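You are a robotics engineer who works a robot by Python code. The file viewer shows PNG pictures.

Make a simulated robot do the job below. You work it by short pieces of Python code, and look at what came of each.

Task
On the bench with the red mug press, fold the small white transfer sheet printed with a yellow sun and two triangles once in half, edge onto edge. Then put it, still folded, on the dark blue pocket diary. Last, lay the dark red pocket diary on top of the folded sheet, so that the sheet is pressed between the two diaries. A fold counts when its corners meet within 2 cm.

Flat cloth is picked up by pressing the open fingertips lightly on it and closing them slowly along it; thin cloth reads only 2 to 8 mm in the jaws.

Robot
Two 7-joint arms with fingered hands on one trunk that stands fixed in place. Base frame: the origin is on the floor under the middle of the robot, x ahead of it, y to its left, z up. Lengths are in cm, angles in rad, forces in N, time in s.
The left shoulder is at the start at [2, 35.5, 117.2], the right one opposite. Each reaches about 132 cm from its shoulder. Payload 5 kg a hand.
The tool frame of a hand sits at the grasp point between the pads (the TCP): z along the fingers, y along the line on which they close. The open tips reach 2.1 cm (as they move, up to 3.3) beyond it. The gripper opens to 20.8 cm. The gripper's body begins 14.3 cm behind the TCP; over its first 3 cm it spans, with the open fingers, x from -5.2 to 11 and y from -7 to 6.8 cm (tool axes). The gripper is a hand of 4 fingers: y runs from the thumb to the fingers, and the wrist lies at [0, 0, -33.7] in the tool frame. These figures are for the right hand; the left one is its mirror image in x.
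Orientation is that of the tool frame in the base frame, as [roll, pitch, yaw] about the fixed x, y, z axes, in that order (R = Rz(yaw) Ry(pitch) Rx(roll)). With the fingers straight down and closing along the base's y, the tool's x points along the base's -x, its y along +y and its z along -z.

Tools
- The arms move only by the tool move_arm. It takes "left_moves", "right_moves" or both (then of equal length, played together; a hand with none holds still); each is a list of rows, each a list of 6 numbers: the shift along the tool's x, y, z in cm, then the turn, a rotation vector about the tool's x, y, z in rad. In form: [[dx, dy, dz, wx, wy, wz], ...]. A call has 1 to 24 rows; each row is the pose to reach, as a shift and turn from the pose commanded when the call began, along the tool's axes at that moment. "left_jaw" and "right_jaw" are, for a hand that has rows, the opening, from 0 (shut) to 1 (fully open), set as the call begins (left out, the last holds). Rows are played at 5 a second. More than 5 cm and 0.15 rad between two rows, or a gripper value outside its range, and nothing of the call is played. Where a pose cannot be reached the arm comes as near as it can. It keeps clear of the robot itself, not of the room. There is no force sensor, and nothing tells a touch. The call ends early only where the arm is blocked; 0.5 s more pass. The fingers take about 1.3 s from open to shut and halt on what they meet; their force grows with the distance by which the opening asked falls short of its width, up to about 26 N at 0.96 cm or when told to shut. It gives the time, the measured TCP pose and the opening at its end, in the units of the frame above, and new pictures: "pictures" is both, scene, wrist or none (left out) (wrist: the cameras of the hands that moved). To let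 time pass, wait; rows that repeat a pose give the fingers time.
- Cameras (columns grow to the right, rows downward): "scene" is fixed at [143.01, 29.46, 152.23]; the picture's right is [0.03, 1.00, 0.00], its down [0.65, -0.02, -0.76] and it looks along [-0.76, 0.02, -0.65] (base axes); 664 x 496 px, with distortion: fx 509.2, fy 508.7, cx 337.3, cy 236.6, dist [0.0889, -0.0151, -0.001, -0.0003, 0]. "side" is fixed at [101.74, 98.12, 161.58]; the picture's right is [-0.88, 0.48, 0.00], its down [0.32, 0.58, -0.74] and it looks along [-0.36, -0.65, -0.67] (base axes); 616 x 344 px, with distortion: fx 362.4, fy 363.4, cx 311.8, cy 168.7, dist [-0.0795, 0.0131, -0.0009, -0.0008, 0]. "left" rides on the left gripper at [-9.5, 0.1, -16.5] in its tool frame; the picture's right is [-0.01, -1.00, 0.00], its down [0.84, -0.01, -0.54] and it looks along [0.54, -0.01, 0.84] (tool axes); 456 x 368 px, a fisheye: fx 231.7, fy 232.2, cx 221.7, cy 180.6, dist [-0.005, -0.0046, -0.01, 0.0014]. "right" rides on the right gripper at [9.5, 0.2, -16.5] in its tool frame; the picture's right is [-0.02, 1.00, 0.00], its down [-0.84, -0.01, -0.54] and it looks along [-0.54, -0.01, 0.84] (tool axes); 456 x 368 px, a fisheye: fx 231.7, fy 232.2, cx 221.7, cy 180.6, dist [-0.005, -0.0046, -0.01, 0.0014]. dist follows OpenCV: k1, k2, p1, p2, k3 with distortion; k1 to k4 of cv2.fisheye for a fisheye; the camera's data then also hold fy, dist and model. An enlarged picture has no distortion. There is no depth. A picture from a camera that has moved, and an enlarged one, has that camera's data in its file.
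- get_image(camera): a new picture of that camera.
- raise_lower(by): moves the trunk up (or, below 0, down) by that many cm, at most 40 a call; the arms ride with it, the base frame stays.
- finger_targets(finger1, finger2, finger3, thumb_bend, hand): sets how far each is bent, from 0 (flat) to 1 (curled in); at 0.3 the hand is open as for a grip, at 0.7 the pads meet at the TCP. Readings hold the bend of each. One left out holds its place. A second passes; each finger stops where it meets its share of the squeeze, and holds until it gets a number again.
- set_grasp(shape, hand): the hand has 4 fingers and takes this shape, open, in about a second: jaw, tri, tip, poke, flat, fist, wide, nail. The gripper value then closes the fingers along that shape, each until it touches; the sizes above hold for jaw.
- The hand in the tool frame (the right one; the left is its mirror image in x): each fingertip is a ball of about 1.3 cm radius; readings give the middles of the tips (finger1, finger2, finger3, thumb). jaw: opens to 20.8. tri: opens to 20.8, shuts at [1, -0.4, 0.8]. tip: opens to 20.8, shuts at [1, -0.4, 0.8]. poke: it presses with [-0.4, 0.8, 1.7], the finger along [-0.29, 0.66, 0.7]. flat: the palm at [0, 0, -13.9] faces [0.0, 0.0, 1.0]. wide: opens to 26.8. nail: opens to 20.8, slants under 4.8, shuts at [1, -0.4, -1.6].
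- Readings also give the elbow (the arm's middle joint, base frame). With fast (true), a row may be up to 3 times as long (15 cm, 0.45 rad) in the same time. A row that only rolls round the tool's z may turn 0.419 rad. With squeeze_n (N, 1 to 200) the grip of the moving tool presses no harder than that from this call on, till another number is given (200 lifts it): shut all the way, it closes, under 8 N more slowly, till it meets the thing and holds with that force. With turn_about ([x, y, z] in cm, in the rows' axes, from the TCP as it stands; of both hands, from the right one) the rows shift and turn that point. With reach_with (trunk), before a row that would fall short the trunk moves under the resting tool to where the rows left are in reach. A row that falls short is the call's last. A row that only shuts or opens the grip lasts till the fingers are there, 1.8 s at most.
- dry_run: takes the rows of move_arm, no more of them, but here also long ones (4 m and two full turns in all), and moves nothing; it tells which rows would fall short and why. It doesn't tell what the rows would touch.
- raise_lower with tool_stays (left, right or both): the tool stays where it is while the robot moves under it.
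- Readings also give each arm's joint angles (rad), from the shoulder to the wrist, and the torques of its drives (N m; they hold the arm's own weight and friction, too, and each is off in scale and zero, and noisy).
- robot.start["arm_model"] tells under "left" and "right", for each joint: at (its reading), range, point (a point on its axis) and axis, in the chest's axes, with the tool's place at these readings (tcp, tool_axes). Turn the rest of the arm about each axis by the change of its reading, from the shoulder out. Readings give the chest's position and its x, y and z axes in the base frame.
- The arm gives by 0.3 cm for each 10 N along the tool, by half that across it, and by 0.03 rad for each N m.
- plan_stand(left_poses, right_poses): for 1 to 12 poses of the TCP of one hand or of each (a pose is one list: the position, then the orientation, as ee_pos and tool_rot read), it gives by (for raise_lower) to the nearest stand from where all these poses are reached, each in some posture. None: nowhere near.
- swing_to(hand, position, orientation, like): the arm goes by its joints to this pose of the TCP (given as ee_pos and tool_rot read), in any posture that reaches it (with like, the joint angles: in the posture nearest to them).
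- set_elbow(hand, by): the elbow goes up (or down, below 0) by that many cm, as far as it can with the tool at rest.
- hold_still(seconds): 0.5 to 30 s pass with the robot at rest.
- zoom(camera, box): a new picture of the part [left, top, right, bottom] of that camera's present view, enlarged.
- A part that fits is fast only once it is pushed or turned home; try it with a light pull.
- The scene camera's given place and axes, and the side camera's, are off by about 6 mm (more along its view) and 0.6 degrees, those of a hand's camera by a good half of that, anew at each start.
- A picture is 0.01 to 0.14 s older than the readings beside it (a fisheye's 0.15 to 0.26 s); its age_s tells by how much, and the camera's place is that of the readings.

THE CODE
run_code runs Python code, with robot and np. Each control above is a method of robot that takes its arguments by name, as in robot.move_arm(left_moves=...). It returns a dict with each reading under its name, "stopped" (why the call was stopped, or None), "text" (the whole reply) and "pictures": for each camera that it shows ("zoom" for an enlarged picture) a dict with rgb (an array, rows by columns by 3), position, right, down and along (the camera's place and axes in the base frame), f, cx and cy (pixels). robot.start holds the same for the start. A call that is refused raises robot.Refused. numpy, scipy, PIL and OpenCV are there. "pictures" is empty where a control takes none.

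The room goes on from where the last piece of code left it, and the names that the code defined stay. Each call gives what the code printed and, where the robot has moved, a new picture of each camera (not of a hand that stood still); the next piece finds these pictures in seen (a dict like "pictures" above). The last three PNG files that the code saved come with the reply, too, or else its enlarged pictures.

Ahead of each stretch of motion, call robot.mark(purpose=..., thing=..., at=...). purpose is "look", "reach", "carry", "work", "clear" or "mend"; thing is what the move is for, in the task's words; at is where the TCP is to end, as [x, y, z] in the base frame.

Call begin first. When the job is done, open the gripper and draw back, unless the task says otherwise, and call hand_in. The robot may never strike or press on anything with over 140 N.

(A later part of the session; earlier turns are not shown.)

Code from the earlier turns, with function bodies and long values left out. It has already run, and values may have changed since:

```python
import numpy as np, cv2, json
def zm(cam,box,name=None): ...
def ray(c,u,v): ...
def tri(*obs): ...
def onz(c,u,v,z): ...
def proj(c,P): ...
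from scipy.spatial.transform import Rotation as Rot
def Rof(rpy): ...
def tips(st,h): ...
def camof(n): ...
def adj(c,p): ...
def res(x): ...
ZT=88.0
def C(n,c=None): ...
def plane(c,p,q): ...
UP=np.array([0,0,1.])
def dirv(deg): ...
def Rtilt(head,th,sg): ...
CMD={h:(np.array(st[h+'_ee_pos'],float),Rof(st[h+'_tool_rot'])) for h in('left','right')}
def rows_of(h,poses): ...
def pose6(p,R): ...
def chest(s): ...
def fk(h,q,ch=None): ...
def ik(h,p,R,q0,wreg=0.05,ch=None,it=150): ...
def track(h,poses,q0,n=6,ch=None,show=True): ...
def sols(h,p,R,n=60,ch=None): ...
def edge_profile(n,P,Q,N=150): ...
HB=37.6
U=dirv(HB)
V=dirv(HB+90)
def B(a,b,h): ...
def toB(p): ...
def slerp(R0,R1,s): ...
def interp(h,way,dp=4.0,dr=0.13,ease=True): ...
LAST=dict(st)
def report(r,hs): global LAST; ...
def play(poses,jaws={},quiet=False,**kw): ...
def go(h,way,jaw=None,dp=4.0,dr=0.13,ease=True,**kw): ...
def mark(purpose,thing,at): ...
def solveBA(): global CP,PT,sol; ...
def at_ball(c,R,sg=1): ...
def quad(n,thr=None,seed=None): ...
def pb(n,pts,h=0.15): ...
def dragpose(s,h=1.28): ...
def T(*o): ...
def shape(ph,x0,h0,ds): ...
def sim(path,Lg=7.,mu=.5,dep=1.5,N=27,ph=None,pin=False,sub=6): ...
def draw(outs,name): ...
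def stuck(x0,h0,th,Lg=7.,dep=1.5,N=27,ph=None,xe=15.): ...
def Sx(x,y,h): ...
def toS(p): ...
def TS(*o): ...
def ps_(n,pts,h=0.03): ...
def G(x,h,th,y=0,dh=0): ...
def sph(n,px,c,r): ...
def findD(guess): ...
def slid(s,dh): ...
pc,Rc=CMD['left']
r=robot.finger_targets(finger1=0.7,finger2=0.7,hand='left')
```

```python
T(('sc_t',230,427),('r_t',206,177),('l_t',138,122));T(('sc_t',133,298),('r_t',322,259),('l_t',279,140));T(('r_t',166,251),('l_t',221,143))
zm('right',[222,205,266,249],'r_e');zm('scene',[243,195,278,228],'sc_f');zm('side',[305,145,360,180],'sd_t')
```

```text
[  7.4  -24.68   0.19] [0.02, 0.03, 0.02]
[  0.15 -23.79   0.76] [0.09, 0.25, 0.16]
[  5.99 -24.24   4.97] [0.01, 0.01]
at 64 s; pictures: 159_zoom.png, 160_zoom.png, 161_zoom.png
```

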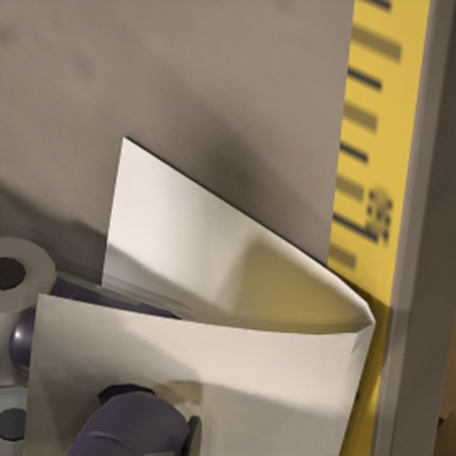

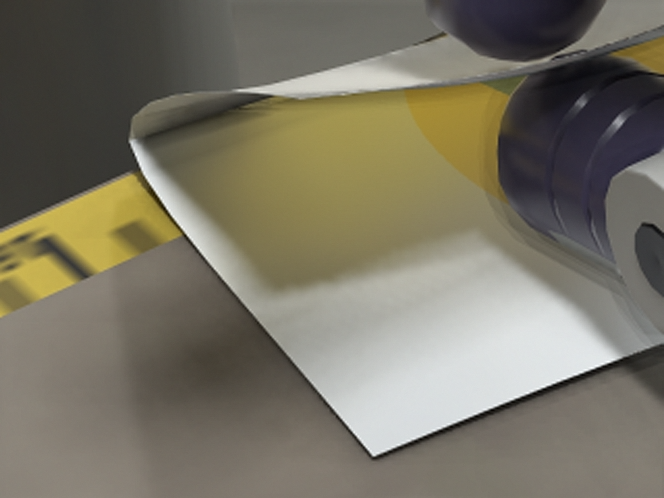

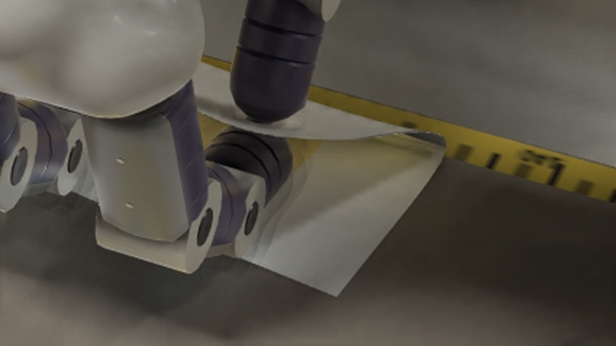

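```python
pb('sd_t',[(338,295),(243,258)]);pb('sd_t',[(444,153)],.7);pb('l_t',[(138,122),(136,290)]);pb('sc_t',[(230,427),(338,383)])
pD=onz(C('sc_t'),230,427,ZT+.15);pC=onz(C('sd_t'),338,295,ZT+.15)
e=toB(pC)-toB(pD);sk=np.degrees(np.arctan2(-e[0],e[1]));print('skew',sk,np.linalg.norm(e))
```

```text
sd_t (338, 295) [ 9.13 -9.83  0.15]
sd_t (243, 258) [  8.72 -13.08   0.15]
sd_t (444, 153) [ 2.22 -8.91  0.7 ]
l_t (138, 122) [  7.39 -24.66   0.15]
l_t (136, 290) [  8.38 -16.64   0.15]
sc_t (230, 427) [  7.33 -24.64   0.15]
sc_t (338, 383) [  7.67 -20.58   0.15]
skew -6.937053570129094 14.91898835548669
at 64 s; pictures: none, as the robot has not moved
```

```python
K0=B(0.98,-16.4,.1);K1=B(-2.4,-16.8,0.1);dang=np.radians(6.7)
pc,Rc=CMD['left']
ps=[slid(s,.15) for s in(.08,.25,.45,.65,.83,.95,1)]+[slid(1,-.15),slid(1,-.35)]
mark('mend','folded transfer sheet',ps[-1][0])
r=play({'left':ps})
zm('right',[190,165,310,285],'r_t');zm('scene',[220,155,330,237],'sc_t');zm('left',[120,30,330,260],'l_t')
```

```text
t 65.9 stopped: None
left B [  1.85 -16.67   2.93] err B [0.08 0.1  0.09] roterr [-0.004, 0.002, -0.002] open 1.08 bend [0.7, 0.68, 0.74, 0.66]
  q [1.834, 0.827, -1.855, 1.854, -0.904, 1.34, -1.477] tau [51.64, -5.47, 25.4, -3.04, 2.05, -0.27, 0.11] elbow [38.02, 70.51, 126.06]
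  tips tool [[-2.93, 1.36, 0.88], [2.96, 1.76, 0.99], [2.93, -0.37, -0.31], [-2.9, -1.01, -0.09]] 
  tips B [[2.95, -19.51, 1.55], [2.53, -13.64, 1.14], [1.33, -13.77, 3.33], [1.37, -19.63, 3.56]]
at 66 s; pictures: scene, left, side, 163_zoom.png, 164_zoom.png, 165_zoom.png
```

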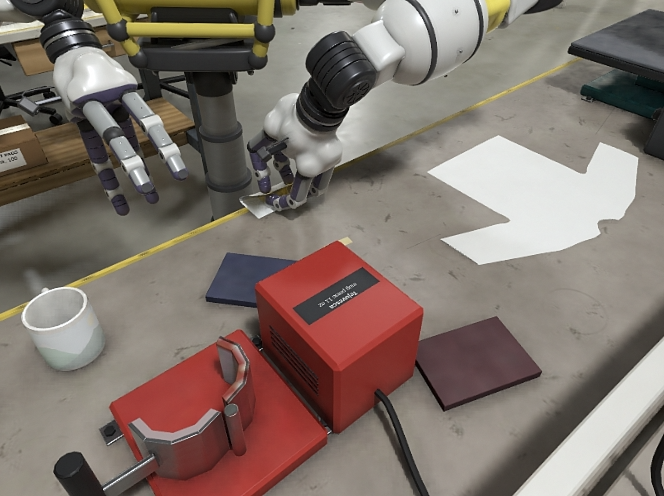

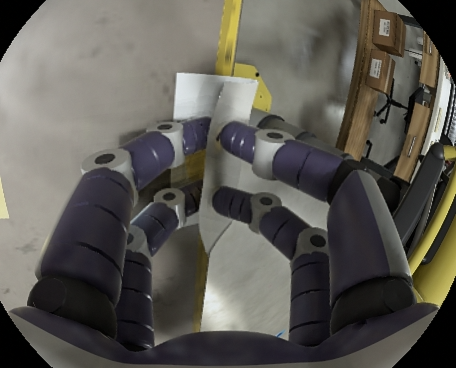

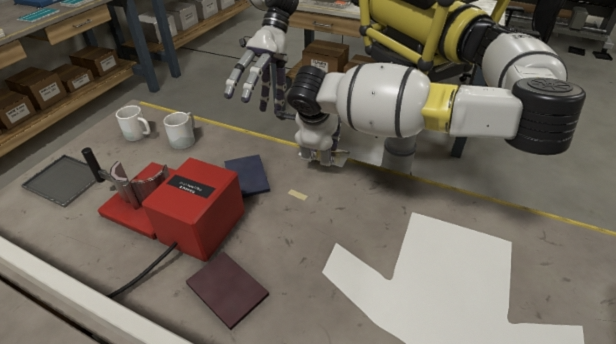

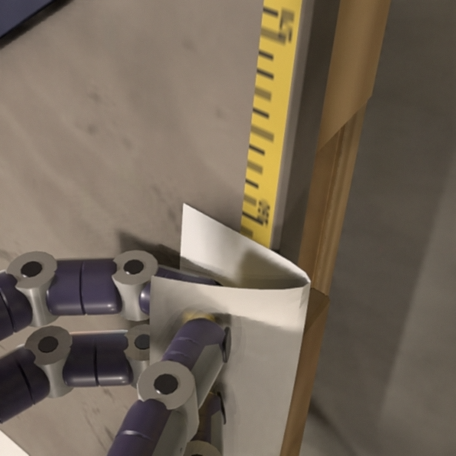

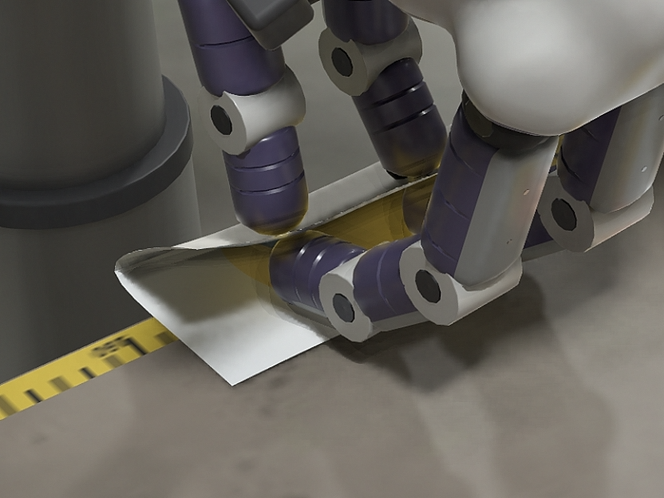

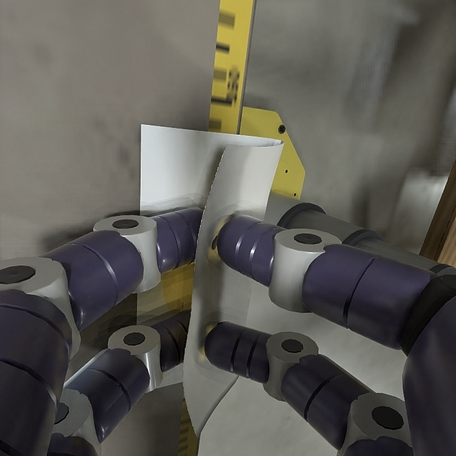

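```python
mark('clear','folded transfer sheet',CMD['left'][0]+U*7+UP*3)
r=robot.finger_targets(finger1=0.7,finger2=0.7,finger3=0.62,thumb_bend=0.62,hand='left');report(r,['left'])
zm('right',[190,165,310,285],'r_t');zm('scene',[220,155,330,237],'sc_t');zm('left',[120,30,330,260],'l_t')
```

```text
t 66.7 stopped: None
left B [  1.94 -16.76   2.95] err B [0.17 0.   0.11] roterr [-0.005, 0.001, 0.0] open 3.17 bend [0.7, 0.7, 0.64, 0.62]
  q [1.834, 0.827, -1.855, 1.854, -0.906, 1.34, -1.477] tau [52.7, -4.97, 28.14, -4.17, 2.7, -0.36, -0.11] elbow [38.02, 70.51, 126.06]
  tips tool [[-2.89, 1.31, 0.81], [2.85, 1.26, 0.85], [2.93, -2.97, 0.78], [-2.89, -3.24, 0.73]] 
  tips B [[3.02, -19.57, 1.66], [2.27, -13.88, 1.53], [-1.35, -14.19, 3.68], [-0.87, -19.99, 3.98]]
at 67 s; pictures: scene, left, side, 168_zoom.png, 169_zoom.png, 170_zoom.png
```

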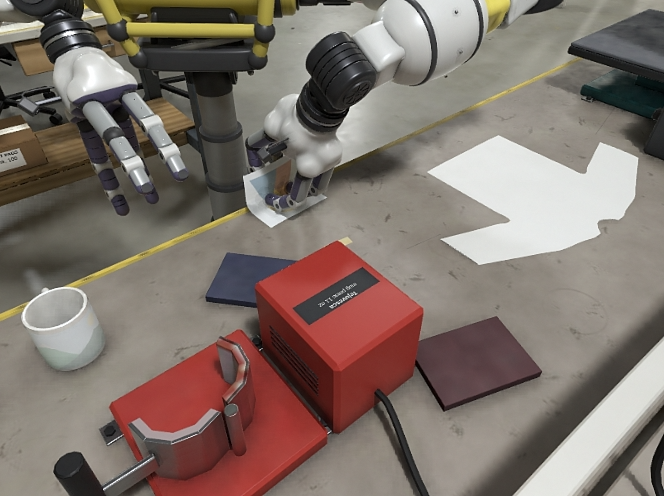

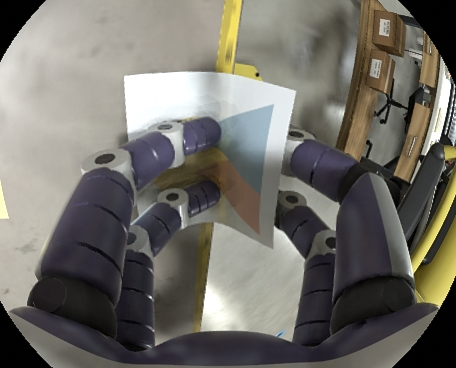

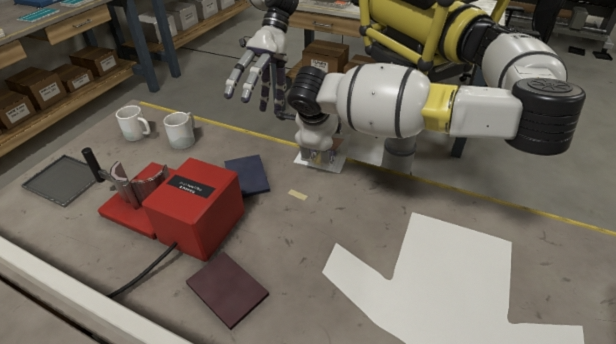

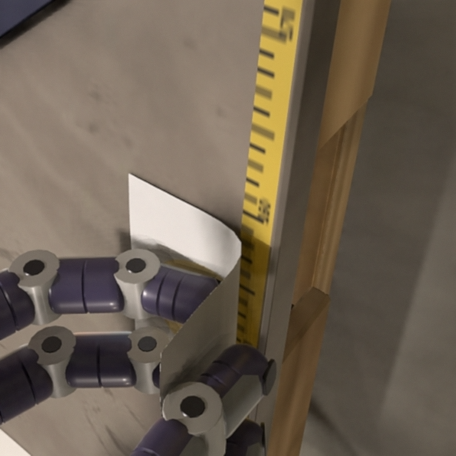

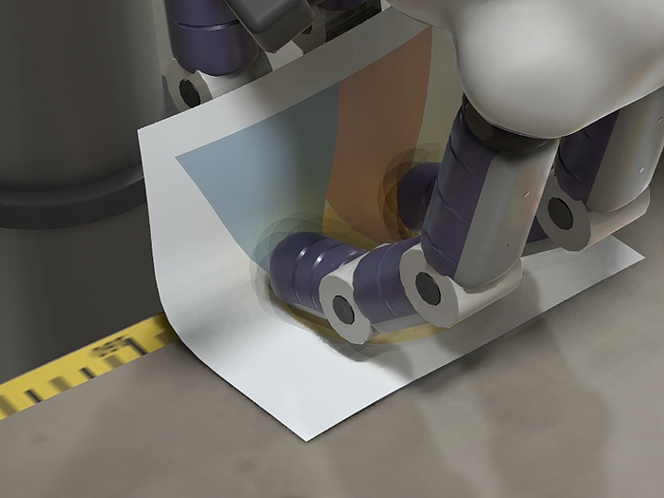

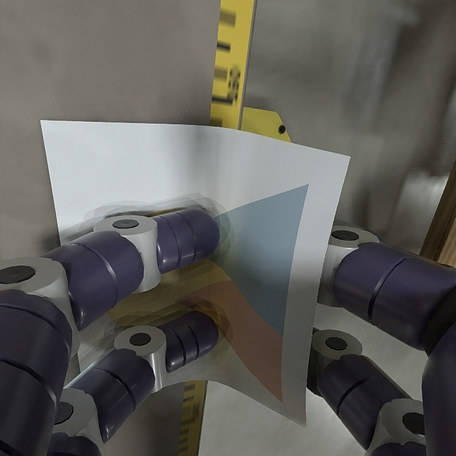

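```python
T(('sc_t',306,442),('r_t',129,173),('l_t',40,121));T(('sc_t',137,129),('r_t',162,347),('l_t',350,156));pb('sc_t',[(645,258)])
def prof(n,pts,b):
    for p in pts:
        o,d=ray(C(n),*p);print(n,p,toB(o+d*(b-o@V)/(d@V)))
prof('sc_t',[(250,396),(210,364),(182,338),(168,315),(159,290),(153,250),(147,190),(137,129)],-24.2)
zm('right',[215,195,285,290],'r_e');zm('side',[285,135,365,182],'sd_t')
```

```text
[  8.92 -23.87  -0.02] [0.11, 0.13, 0.19]
[  0.6  -24.14   7.89] [0.2, 0.16, 0.04]
sc_t (645, 258) [ 8.05 -9.01  0.15]
sc_t (250, 396) [  6.15 -24.2    0.5 ]
sc_t (210, 364) [  3.72 -24.2    0.38]
sc_t (182, 338) [  2.01 -24.2    0.46]
sc_t (168, 315) [  1.24 -24.2    0.98]
sc_t (159, 290) [  0.84 -24.2    1.8 ]
sc_t (153, 250) [  0.81 -24.2    3.44]
sc_t (147, 190) [  0.96 -24.2    5.94]
sc_t (137, 129) [  0.85 -24.2    8.27]
at 67 s; pictures: 172_zoom.png, 173_zoom.png
```

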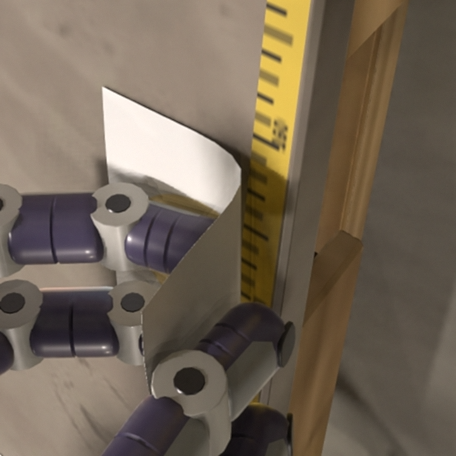

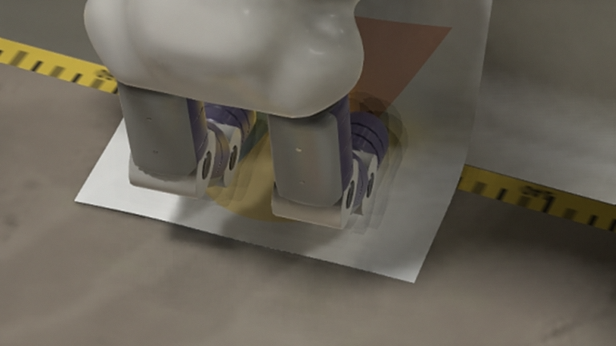

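```python
def atL(a_,h_,th,b_=-16.6,hd=40.9,yl=-3.1):
    R=Rtilt(hd,th,1);return B(a_,b_,h_)-R@np.array([0,yl,0.76]),R
way=[atL(-1.65,2.95,-15,-16.95,42.8),atL(-2.1,2.2,0,-16.85,41.8),atL(-3.0,1.9,20,-16.8),atL(-3.8,1.9,38,-16.9)]
d=robot.dry_run(left_moves=rows_of('left',way))['text'];print(d)
if d.startswith('every'):
    mark('mend','transfer sheet',way[-1][0])
    r=go('left',way,dp=1.0,dr=0.12)
    zm('right',[180,165,320,305],'r_t');zm('scene',[215,150,345,247],'sc_t');zm('left',[120,30,330,260],'l_t')
```

```text
every row is in reach
left fingertips at the last pose, as now bent (base frame): [[55.5, 18.0, 92.5], [51.7, 22.4, 92.6], [48.9, 20.0, 89.7], [52.7, 15.6, 89.7]]
t 70.1 stopped: None
left B [ -1.77 -16.74   4.48] err B [0.06 0.04 0.07] roterr [0.002, -0.004, 0.002] open 3.17 bend [0.7, 0.7, 0.62, 0.62]
  q [2.197, 0.237, -2.053, 2.328, -1.623, 1.536, -0.469] tau [42.87, 5.74, 17.43, -8.49, -1.4, 2.53, 0.18] elbow [44.05, 44.26, 145.03]
  tips tool [[-2.93, 1.32, 0.75], [2.85, 1.26, 0.85], [2.9, -3.24, 0.78], [-2.89, -3.24, 0.73]] 
  tips B [[-0.11, -19.59, 4.71], [-0.41, -13.82, 4.58], [-4.0, -13.97, 1.87], [-3.72, -19.75, 1.92]]
at 70 s; pictures: scene, left, side, 176_zoom.png, 177_zoom.png, 178_zoom.png
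```

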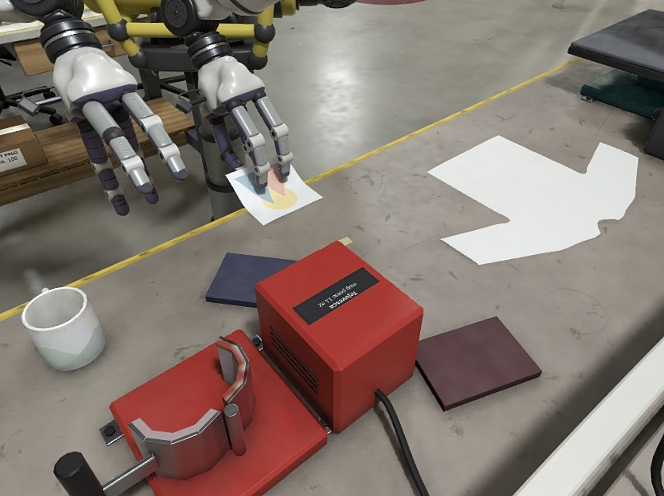

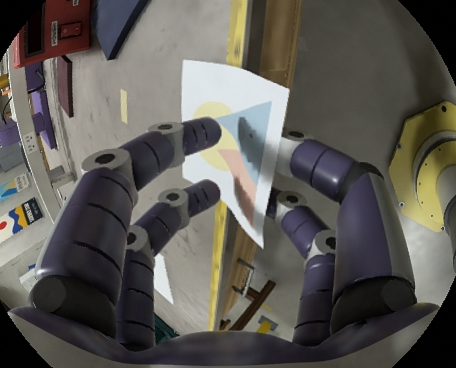

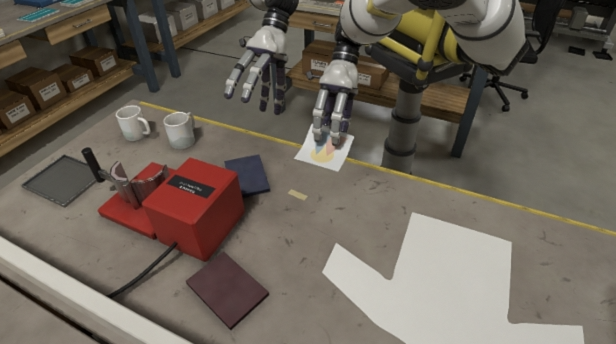

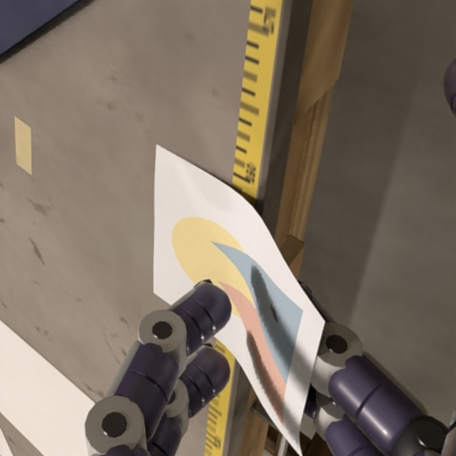

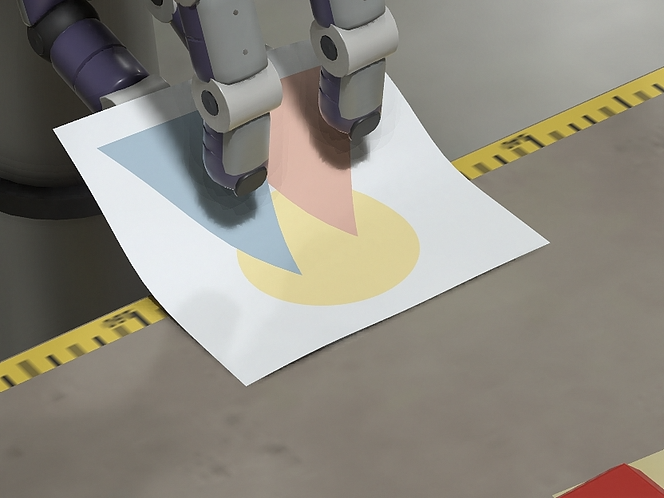

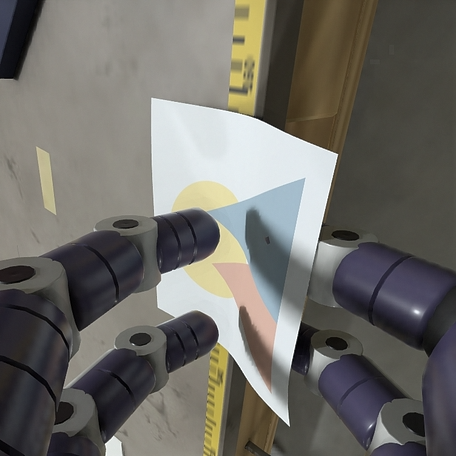

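```python
D_=T(('sc_t',246,386),('r_t',156,143),('l_t',151,98));A_=T(('sc_t',53,129),('r_t',324,322),('l_t',338,154));C_=T(('sc_t',550,243),('r_t',153,291),('l_t',158,307));B_=T(('r_t',302,455),('l_t',289,427))
prof('sc_t',[(205,350),(165,311),(145,285),(125,255),(105,218),(80,172)],-24.3)
```

```text
[  7.32 -24.59   0.09] [0.06, 0.09, 0.07]
[ -6.44 -24.37   4.83] [0.06, 0.01, 0.06]
[ 7.47 -9.69  0.07] [0.08, 0.12, 0.1]
[-6.55 -8.92  2.97] [0.05, 0.05]
sc_t (205, 350) [  3.89 -24.3   -0.3 ]
sc_t (165, 311) [  0.99 -24.3   -0.07]
sc_t (145, 285) [ -0.41 -24.3    0.42]
sc_t (125, 255) [ -1.77 -24.3    1.15]
sc_t (105, 218) [ -3.04 -24.3    2.28]
sc_t (80, 172) [ -4.64 -24.3    3.68]
at 70 s; pictures: none, as the robot has not moved
```

```python
way=[atL(-2.4,3.3,36,-17.0,39.5,-3.24),atL(-0.8,5.2,30,-17.0,38.3,-3.24),atL(-0.3,6.3,27,-17.0,37.6,-3.24)]
mark('mend','transfer sheet',way[-1][0])
r=go('left',way,dp=0.9,dr=0.12)
zm('right',[165,175,315,325],'r_t');zm('scene',[220,135,360,240],'sc_t');zm('left',[120,30,330,260],'l_t')
```

```text
t 72.4 stopped: None
left B [  2.2  -16.96   8.54] err B [-0.05  0.04  0.09] roterr [0.005, -0.0, -0.002] open 3.17 bend [0.7, 0.7, 0.62, 0.62]
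  q [2.231, 0.473, -2.011, 2.26, -1.527, 1.45, -0.815] tau [43.92, -1.1, 20.51, -11.02, -1.68, 1.31, 0.13] elbow [40.23, 55.92, 144.62]
  tips tool [[-2.93, 1.32, 0.75], [2.85, 1.26, 0.85], [2.9, -3.24, 0.78], [-2.89, -3.24, 0.73]] 
  tips B [[3.72, -19.88, 8.47], [3.7, -14.1, 8.34], [-0.35, -14.06, 6.38], [-0.36, -19.85, 6.43]]
at 73 s; pictures: scene, left, side, 181_zoom.png, 182_zoom.png, 183_zoom.png
```

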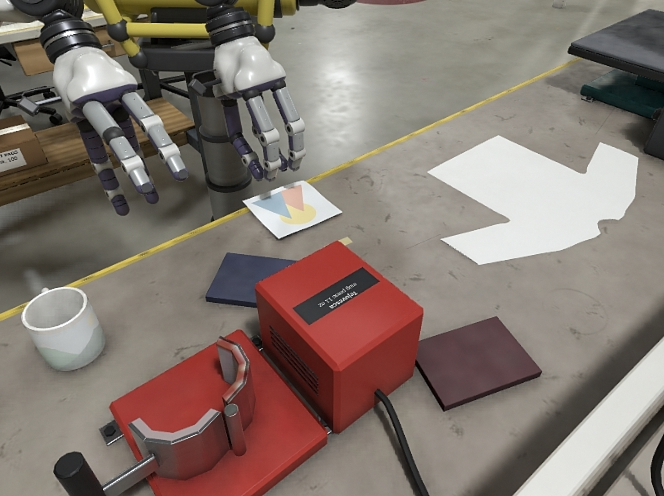

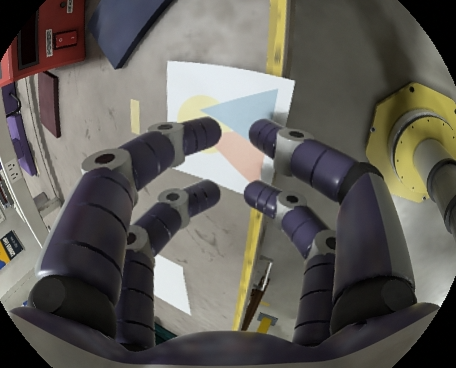

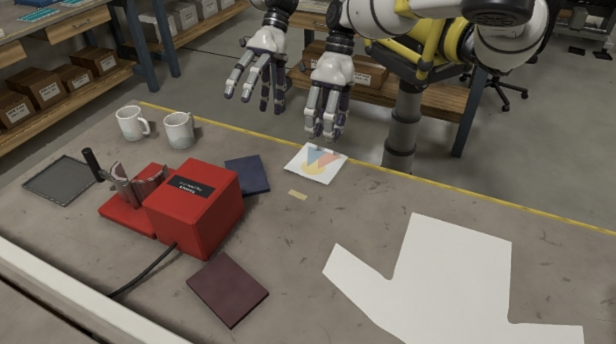

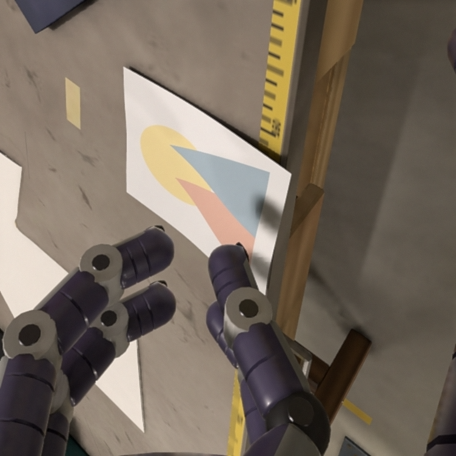

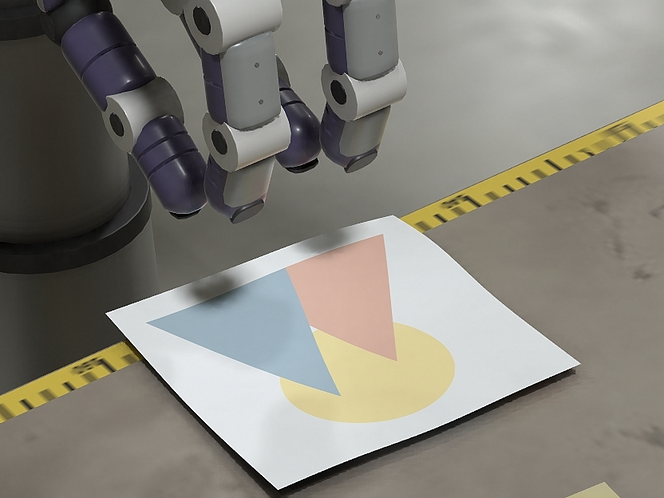

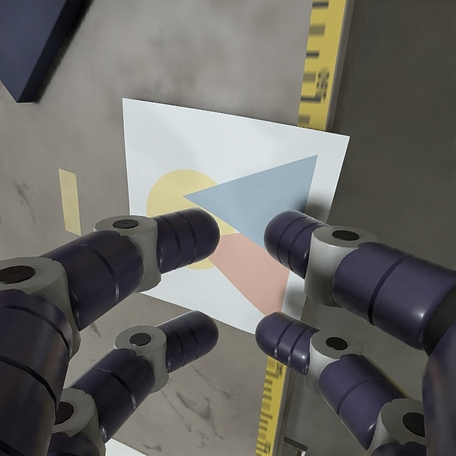

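```python
zm('side',[275,135,360,190],'sd_t')
D_=T(('sc_t',279,490),('r_t',123,67),('l_t',123,98));A_=T(('sc_t',106,313),('r_t',292,173),('l_t',349,137));C_=T(('sc_t',580,364),('r_t',127,192))
```

```text
[ 13.4  -25.13   0.89] [0.17, 0.14, 0.04]
[ -1.35 -23.96   0.85] [0.05, 0.12, 0.12]
[ 14.41 -10.12   0.54] [0.1, 0.1]
at 73 s; pictures: 185_zoom.png
```

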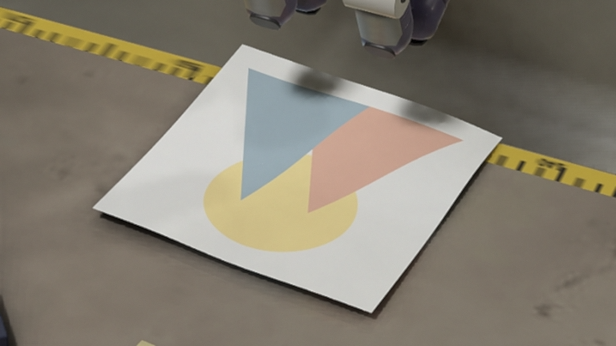

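```python
A_=T(('sc_t',106,313),('r_t',292,173),('l_t',349,137),('sd_t',243,44));B_=T(('sc_t',395,215),('sd_t',502,138));C_=T(('sc_t',580,364),('r_t',127,192),('sd_t',372,312));D_=T(('sc_t',279,490),('r_t',123,67),('l_t',123,98),('sd_t',93,208))
T(('sc_t',287,268),('sd_t',369,107));T(('sc_t',146,322),('sd_t',249,68),('l_t',317,155));T(('sc_t',384,234),('sd_t',463,140))
T(('sc_t',340,397),('sd_t',241,200),('l_t',182,196));T(('sc_t',397,361),('sd_t',308,212))
```

```text
[ -1.38 -23.91   0.82] [0.02, 0.16, 0.1, 0.11]
[-0.14 -9.05  0.27] [0.02, 0.02]
[ 14.41 -10.22   0.61] [0.13, 0.11, 0.08]
[ 13.37 -25.13   0.91] [0.16, 0.15, 0.05, 0.05]
[  0.86 -15.83   0.84] [0.01, 0.01]
[  0.11 -22.83   0.67] [0.03, 0.04, 0.07]
[  1.18 -10.67   0.61] [0.02, 0.02]
[  9.39 -19.15   0.33] [0.02, 0.04, 0.06]
[  8.94 -15.78   0.35] [0.01, 0.01]
at 73 s; pictures: none, as the robot has not moved
```

```python
Rb=Rtilt(33.5,54,1);Rb2=Rtilt(35.5,54,1)
way=[(at_ball(B(2.2,-16.75,2.6),Rb),Rb),(at_ball(B(2.2,-16.75,1.25),Rb),Rb),(at_ball(B(-0.1,-16.55,1.25),Rb2),Rb2)]
d=robot.dry_run(left_moves=rows_of('left',way))['text'];print(d)
if d.startswith('every'):
    mark('mend','transfer sheet',way[-1][0])
    r=robot.finger_targets(finger1=0.7,finger2=0.7,finger3=0.45,thumb_bend=0.45,hand='left')
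    ps=interp('left',[way[0]],dp=2.0,dr=0.12)+[(at_ball(B(2.2,-16.75,h_),Rb),Rb) for h_ in(1.8,1.4,1.22,1.22)]
    ps+=[(at_ball(B(2.2-2.3*s,-16.75+.2*s,1.22),slerp(Rb,Rb2,s)),slerp(Rb,Rb2,s)) for s in(.1,.3,.55,.8,.95,1)]
    r=play({'left':ps})
    zm('left',[105,45,305,250],'l_t');zm('scene',[225,160,355,252],'sc_t');zm('side',[275,130,360,185],'sd_t')
```

```text
every row is in reach
left fingertips at the last pose, as now bent (base frame): [[55.3, 18.1, 89.2], [52.0, 22.8, 89.2], [49.8, 21.2, 85.5], [53.1, 16.5, 85.5]]
t 77.4 stopped: None
left B [ -1.46 -16.53   0.72] err B [ 0.05 -0.03  0.08] roterr [-0.004, -0.005, 0.002] open 7.66 bend [0.7, 0.7, 0.45, 0.45]
  q [2.114, 0.01, -2.173, 2.384, -1.831, 1.703, -0.232] tau [42.13, 6.79, 14.1, -2.43, -0.74, 3.19, 0.2] elbow [46.82, 33.15, 141.35]
  tips tool [[-2.91, 1.43, 0.86], [2.85, 1.26, 0.85], [2.9, -7.7, 0.87], [-2.88, -7.81, 0.86]] 
  tips B [[-0.05, -19.5, 1.38], [0.08, -13.74, 1.24], [-5.13, -13.48, -6.04], [-5.44, -19.25, -6.12]]
at 77 s; pictures: scene, left, side, 189_zoom.png, 190_zoom.png, 191_zoom.png
```

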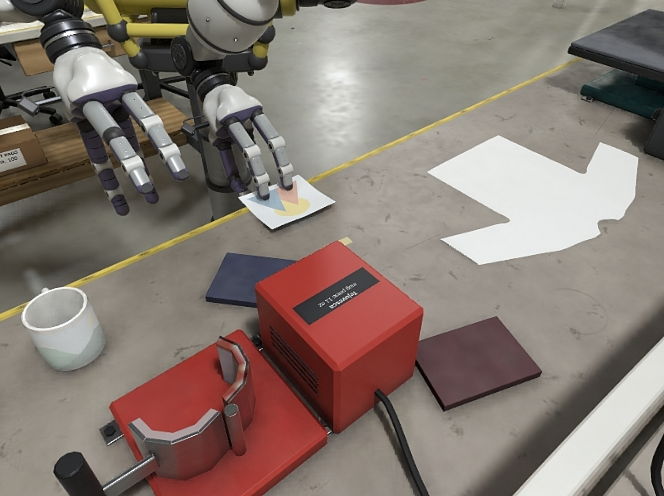

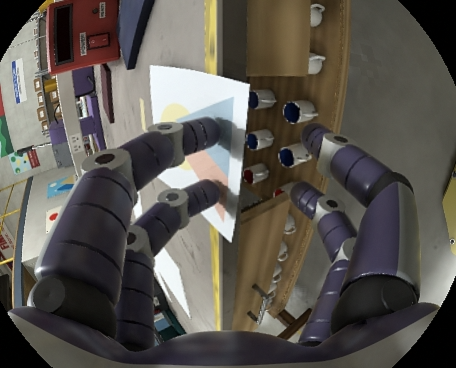

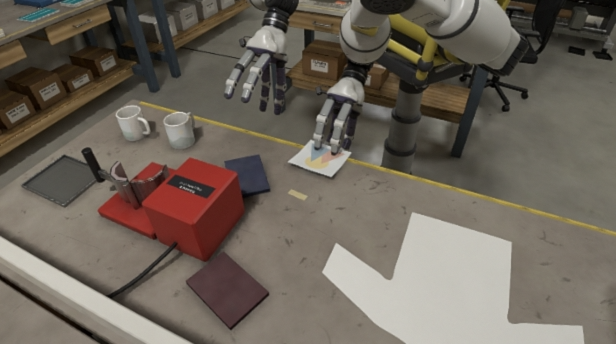

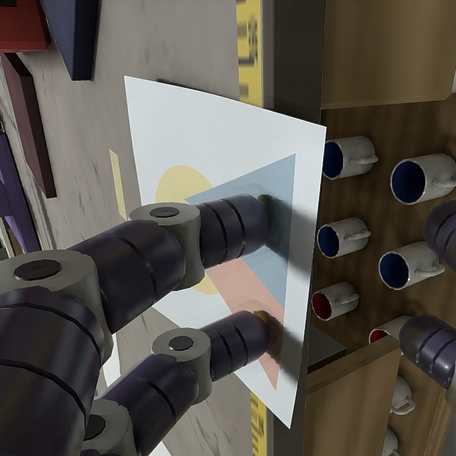

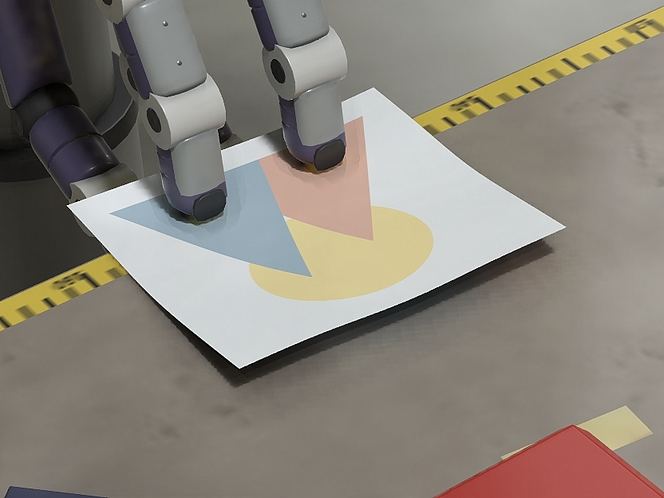

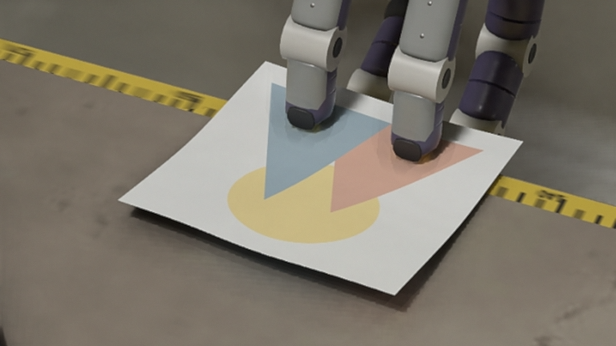

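```python
A_=T(('sc_t',67,205),('l_t',326,127),('sd_t',266,61));B_=T(('sc_t',374,87),('sd_t',523,142),('l_t',290,429));C_=T(('sc_t',566,228),('sd_t',395,295));D_=T(('sc_t',240,368),('l_t',124,76),('sd_t',118,200))
e=B_-A_;print('heading',HB+np.degrees(np.arctan2(-e[0],e[1])),(A_+B_)/2)
```

```text
[ -3.81 -23.6    0.22] [0.07, 0.12, 0.06]
[-2.48 -8.74  0.44] [0.07, 0.01, 0.06]
[ 12.27 -10.05   1.91] [0.02, 0.02]
[ 11.   -24.94   1.64] [0.05, 0.08, 0.04]
heading 32.49629266596273 [ -3.15 -16.17   0.33]
at 77 s; pictures: none, as the robot has not moved
```

```python
HS=32.6;us=dirv(HS);vs=dirv(HS+90);O=B(-3.15,-16.17,0.1);RY=np.eye(3)
g0=G(1.7,1.15,55)
mark('mend','transfer sheet',g0[0])
p0,R0=CMD['left']
r=play({'left':[(p0+UP*.6,R0),g0]},quiet=True)
r=robot.finger_targets(finger3=0.7,thumb_bend=0.7,hand='left');print(r['left_bend'],r['left_fingertips'])
r=play({'left':[g0]*2});
zm('left',[150,50,330,240],'l_t');zm('scene',[225,160,355,252],'sc_t')
```

```text
[0.7, 0.7, 0.56, 0.68] [[-2.94, 1.36, 0.95], [2.85, 1.26, 0.85], [2.93, -4.75, 1.19], [-2.89, -2.1, 1.04]]
t 80.6 stopped: None
left B [ -2.04 -16.29   1.8 ] err B [ 0.11 -0.04  0.06] roterr [-0.001, 0.001, -0.002] open 1.11 bend [0.7, 0.7, 0.67, 0.7]
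  q [2.135, 0.002, -2.168, 2.421, -1.845, 1.705, -0.229] tau [40.96, 7.51, 13.39, -1.94, -0.85, 3.96, 0.0] elbow [46.23, 32.82, 142.69]
  tips tool [[-2.94, 1.36, 0.95], [2.85, 1.26, 0.85], [2.9, -1.88, 0.91], [-2.86, -1.25, 0.86]] 
  tips B [[-0.74, -19.36, 2.37], [-0.38, -13.58, 2.34], [-2.12, -13.38, -0.27], [-2.29, -19.15, 0.29]]
at 81 s; pictures: scene, left, side, 196_zoom.png, 197_zoom.png
```

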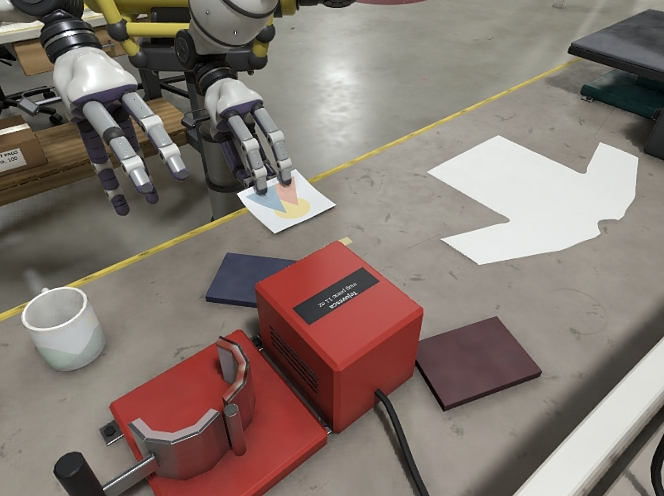

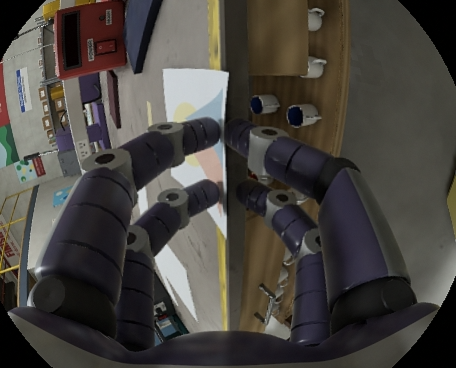

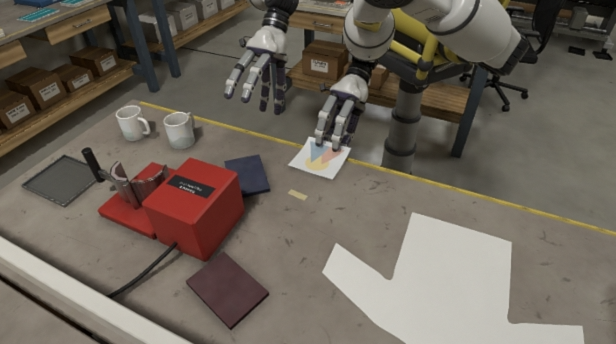

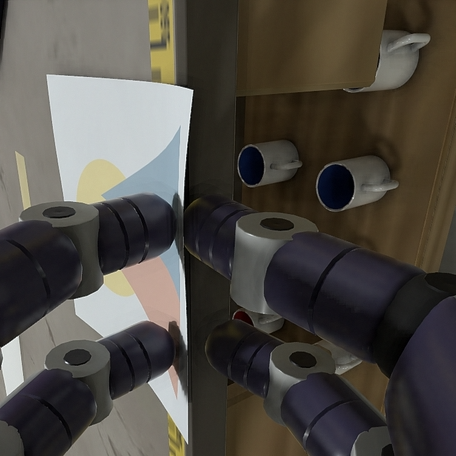

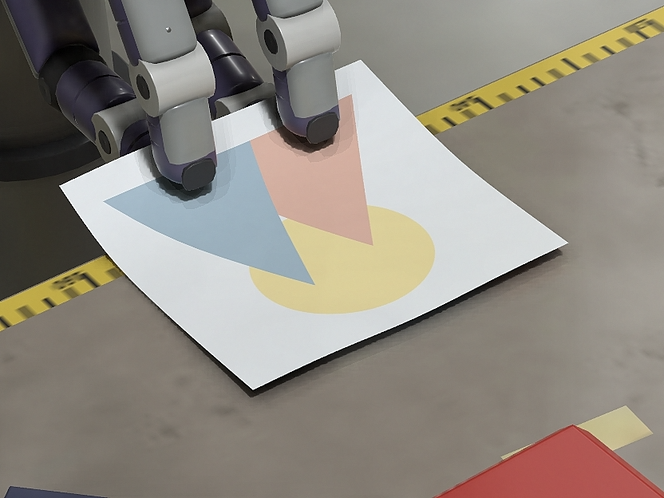

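```python
mark('work','transfer sheet',G(12.4,2.2,-33)[0])
r=play({'left':[g0]*2},{'left':0.0})
r=go('left',[G(2.8,3.5,42),G(4.2,5.9,27),G(5.6,7.3,10)],dp=1.5,dr=0.12)
zm('side',[275,105,365,190],'sd_t');zm('scene',[225,135,355,247],'sc_t');zm('left',[120,30,330,260],'l_t')
```

```text
t 81.5 stopped: None
left B [ -2.25 -16.22   1.75] err B [-0.1   0.04  0.01] roterr [-0.001, 0.001, -0.002] open 0.02 bend [0.7, 0.7, 0.7, 0.7]
  q [2.135, 0.0, -2.166, 2.421, -1.843, 1.705, -0.229] tau [40.06, 7.22, 14.46, -4.46, -1.13, 3.85, 0.12] elbow [46.38, 32.59, 142.71]
  tips tool [[-2.95, 1.26, 0.85], [2.87, 1.04, 0.98], [2.91, -1.11, 0.98], [-2.87, -0.87, 0.96]] 
  tips B [[-1.09, -19.28, 2.3], [-0.61, -13.48, 2.04], [-1.83, -13.34, 0.28], [-2.21, -19.11, 0.49]]
t 83.7 stopped: None
left B [  2.22 -16.7    8.28] err B [-0.06 -0.05  0.04] roterr [0.004, -0.002, 0.0] open 0.02 bend [0.7, 0.71, 0.71, 0.7]
  q [2.161, 0.639, -1.957, 2.157, -1.342, 1.381, -1.159] tau [46.75, -5.22, 22.6, -10.06, -0.65, 0.23, 0.09] elbow [38.68, 63.37, 139.85]
  tips tool [[-2.91, 1.29, 0.96], [2.91, 1.02, 0.9], [2.92, -0.76, 0.81], [-2.84, -0.51, 0.71]] 
  tips B [[3.39, -19.72, 7.56], [3.63, -13.9, 7.56], [1.87, -13.74, 7.35], [1.59, -19.49, 7.5]]
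at 84 s; pictures: scene, left, side, 201_zoom.png, 202_zoom.png, 203_zoom.png
```

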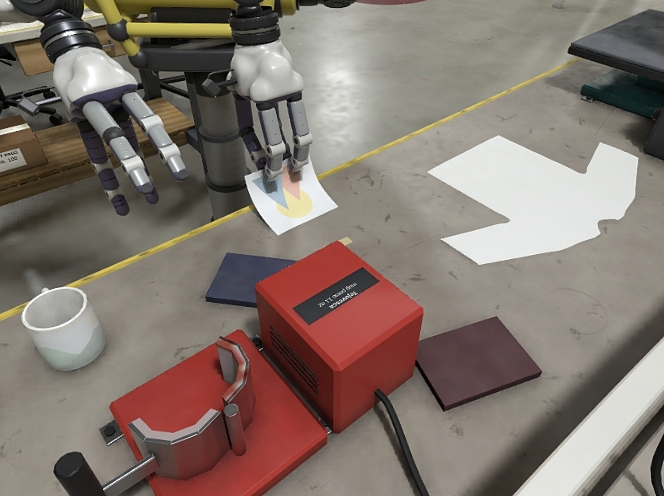

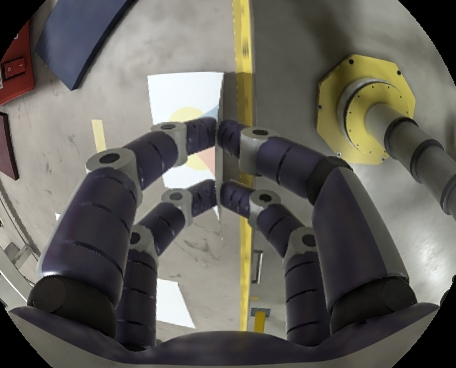

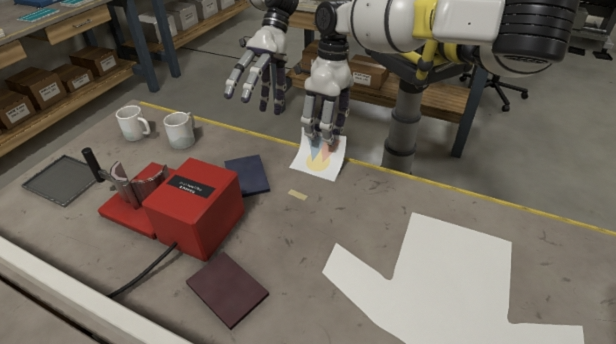

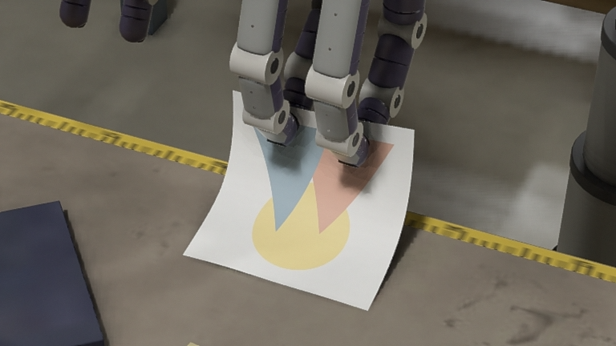

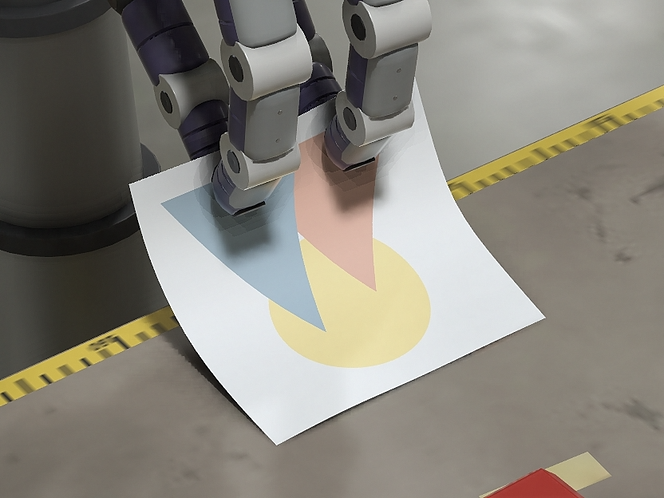

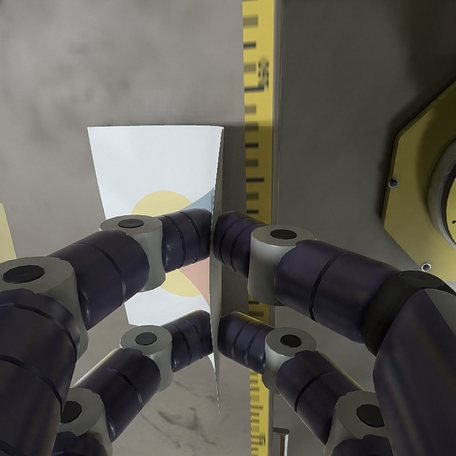

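```python
pL,RL=np.array(LAST['left_ee_pos']),Rof(LAST['left_tool_rot'])
pA=TS(('sc_t',129,184),('sd_t',233,90),('l_t',223,126));pD=TS(('sc_t',276,445),('sd_t',183,255),('l_t',87,127));pC=TS(('sc_t',545,318),('sd_t',368,310))
pB=TS(('sd_t',414,129),('l_t',219,415))
print('tool',RL.T@(pA-pL),RL.T@(pB-pL))
for px in((233,90),(414,129)):
    o,d=ray(C('sd_t'),*px);o=RL.T@(o-pL);d=RL.T@d;print('on y=0',o-d*o[1]/d[1])
```

```text
S [ 5.4  -7.74  8.5 ] [0.09, 0.05, 0.13]
S [15.42 -6.6   0.06] [0.09, 0.09, 0.07]
S [14.25  8.34 -0.04] [0.09, 0.09]
S [4.98 7.06 9.69] [0.09, 0.09]
tool [-7.68  0.06 -0.3 ] [ 7.11 -0.16 -1.57]
on y=0 [-7.66  0.   -0.29]
on y=0 [ 7.24  0.   -1.74]
at 84 s; pictures: none, as the robot has not moved
```

```python
far=Sx(14.83,0.87,0);HS=37.1;us=dirv(HS);vs=dirv(HS+90);O=far-15*us
RY=Rot.from_rotvec([0,-0.085,0]).as_matrix()
print('pinch now',toS(CMD['left'][0]+.85*CMD['left'][1][:,2]))
Y=0.3
way=[G(6.7,7.5,-8,Y),G(7.4,7.5,-22,Y),G(8.2,7.4,-36,Y),G(9.4,7.0,-46,Y),G(11.0,6.1,-49,Y),G(12.2,5.1,-45,Y)]
mark('work','transfer sheet',G(13.3,2.15,-31,Y)[0])
r=go('left',way,dp=1.0,dr=0.12,quiet=True)
f=findD(15.8);print(f);fx=np.median(f) if np.ptp(f)<.4 and 14.5<np.median(f)<18 else 16
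dx=fx+0.2-15
r=play({'left':[G(11.8+dx,4.6,-42,Y),G(12.1+dx,4.0,-39,Y),G(12.2+dx,3.5,-37,Y)]},quiet=True)
f=findD(15+dx);print(f);fx2=np.median(f) if np.ptp(f)<.4 and abs(np.median(f)-15-dx)<1.2 else 15+dx
dx=fx2-15
r=play({'left':[G(12.3+dx,3.0,-34,Y),G(12.35+dx,2.5,-32,Y),G(12.35+dx,2.15,-31,Y)]})
print('dx',dx)
zm('right',[160,165,280,285],'r_t');zm('scene',[235,165,345,247],'sc_t');zm('left',[120,30,330,260],'l_t')
```

```text
pinch now [ 5.73 -0.14  7.3 ]
[np.float64(16.959999999999923), np.float64(16.92999999999992), np.float64(16.92999999999992)]
[np.float64(17.719999999999857), np.float64(17.689999999999856), np.float64(17.689999999999856)]
t 90.6 stopped: None
left B [ 12.19 -16.24   2.94] err B [ 0.01 -0.01 -0.04] roterr [0.0, -0.004, -0.006] open 0.02 bend [0.7, 0.7, 0.71, 0.7]
  q [1.826, 0.815, -1.888, 1.609, -0.852, 1.454, -1.782] tau [57.54, -4.82, 28.21, -4.63, 2.83, 0.22, -0.14] elbow [38.55, 70.38, 125.56]
  tips tool [[-2.93, 1.27, 0.99], [2.87, 1.15, 0.9], [2.91, -0.8, 0.72], [-2.85, -0.57, 0.64]] 
  tips B [[12.89, -19.24, 1.65], [12.59, -13.45, 1.37], [11.02, -13.4, 2.53], [11.49, -19.13, 2.9]]
dx 2.6899999999998556
at 91 s; pictures: scene, left, side, 210_zoom.png, 211_zoom.png, 212_zoom.png
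```

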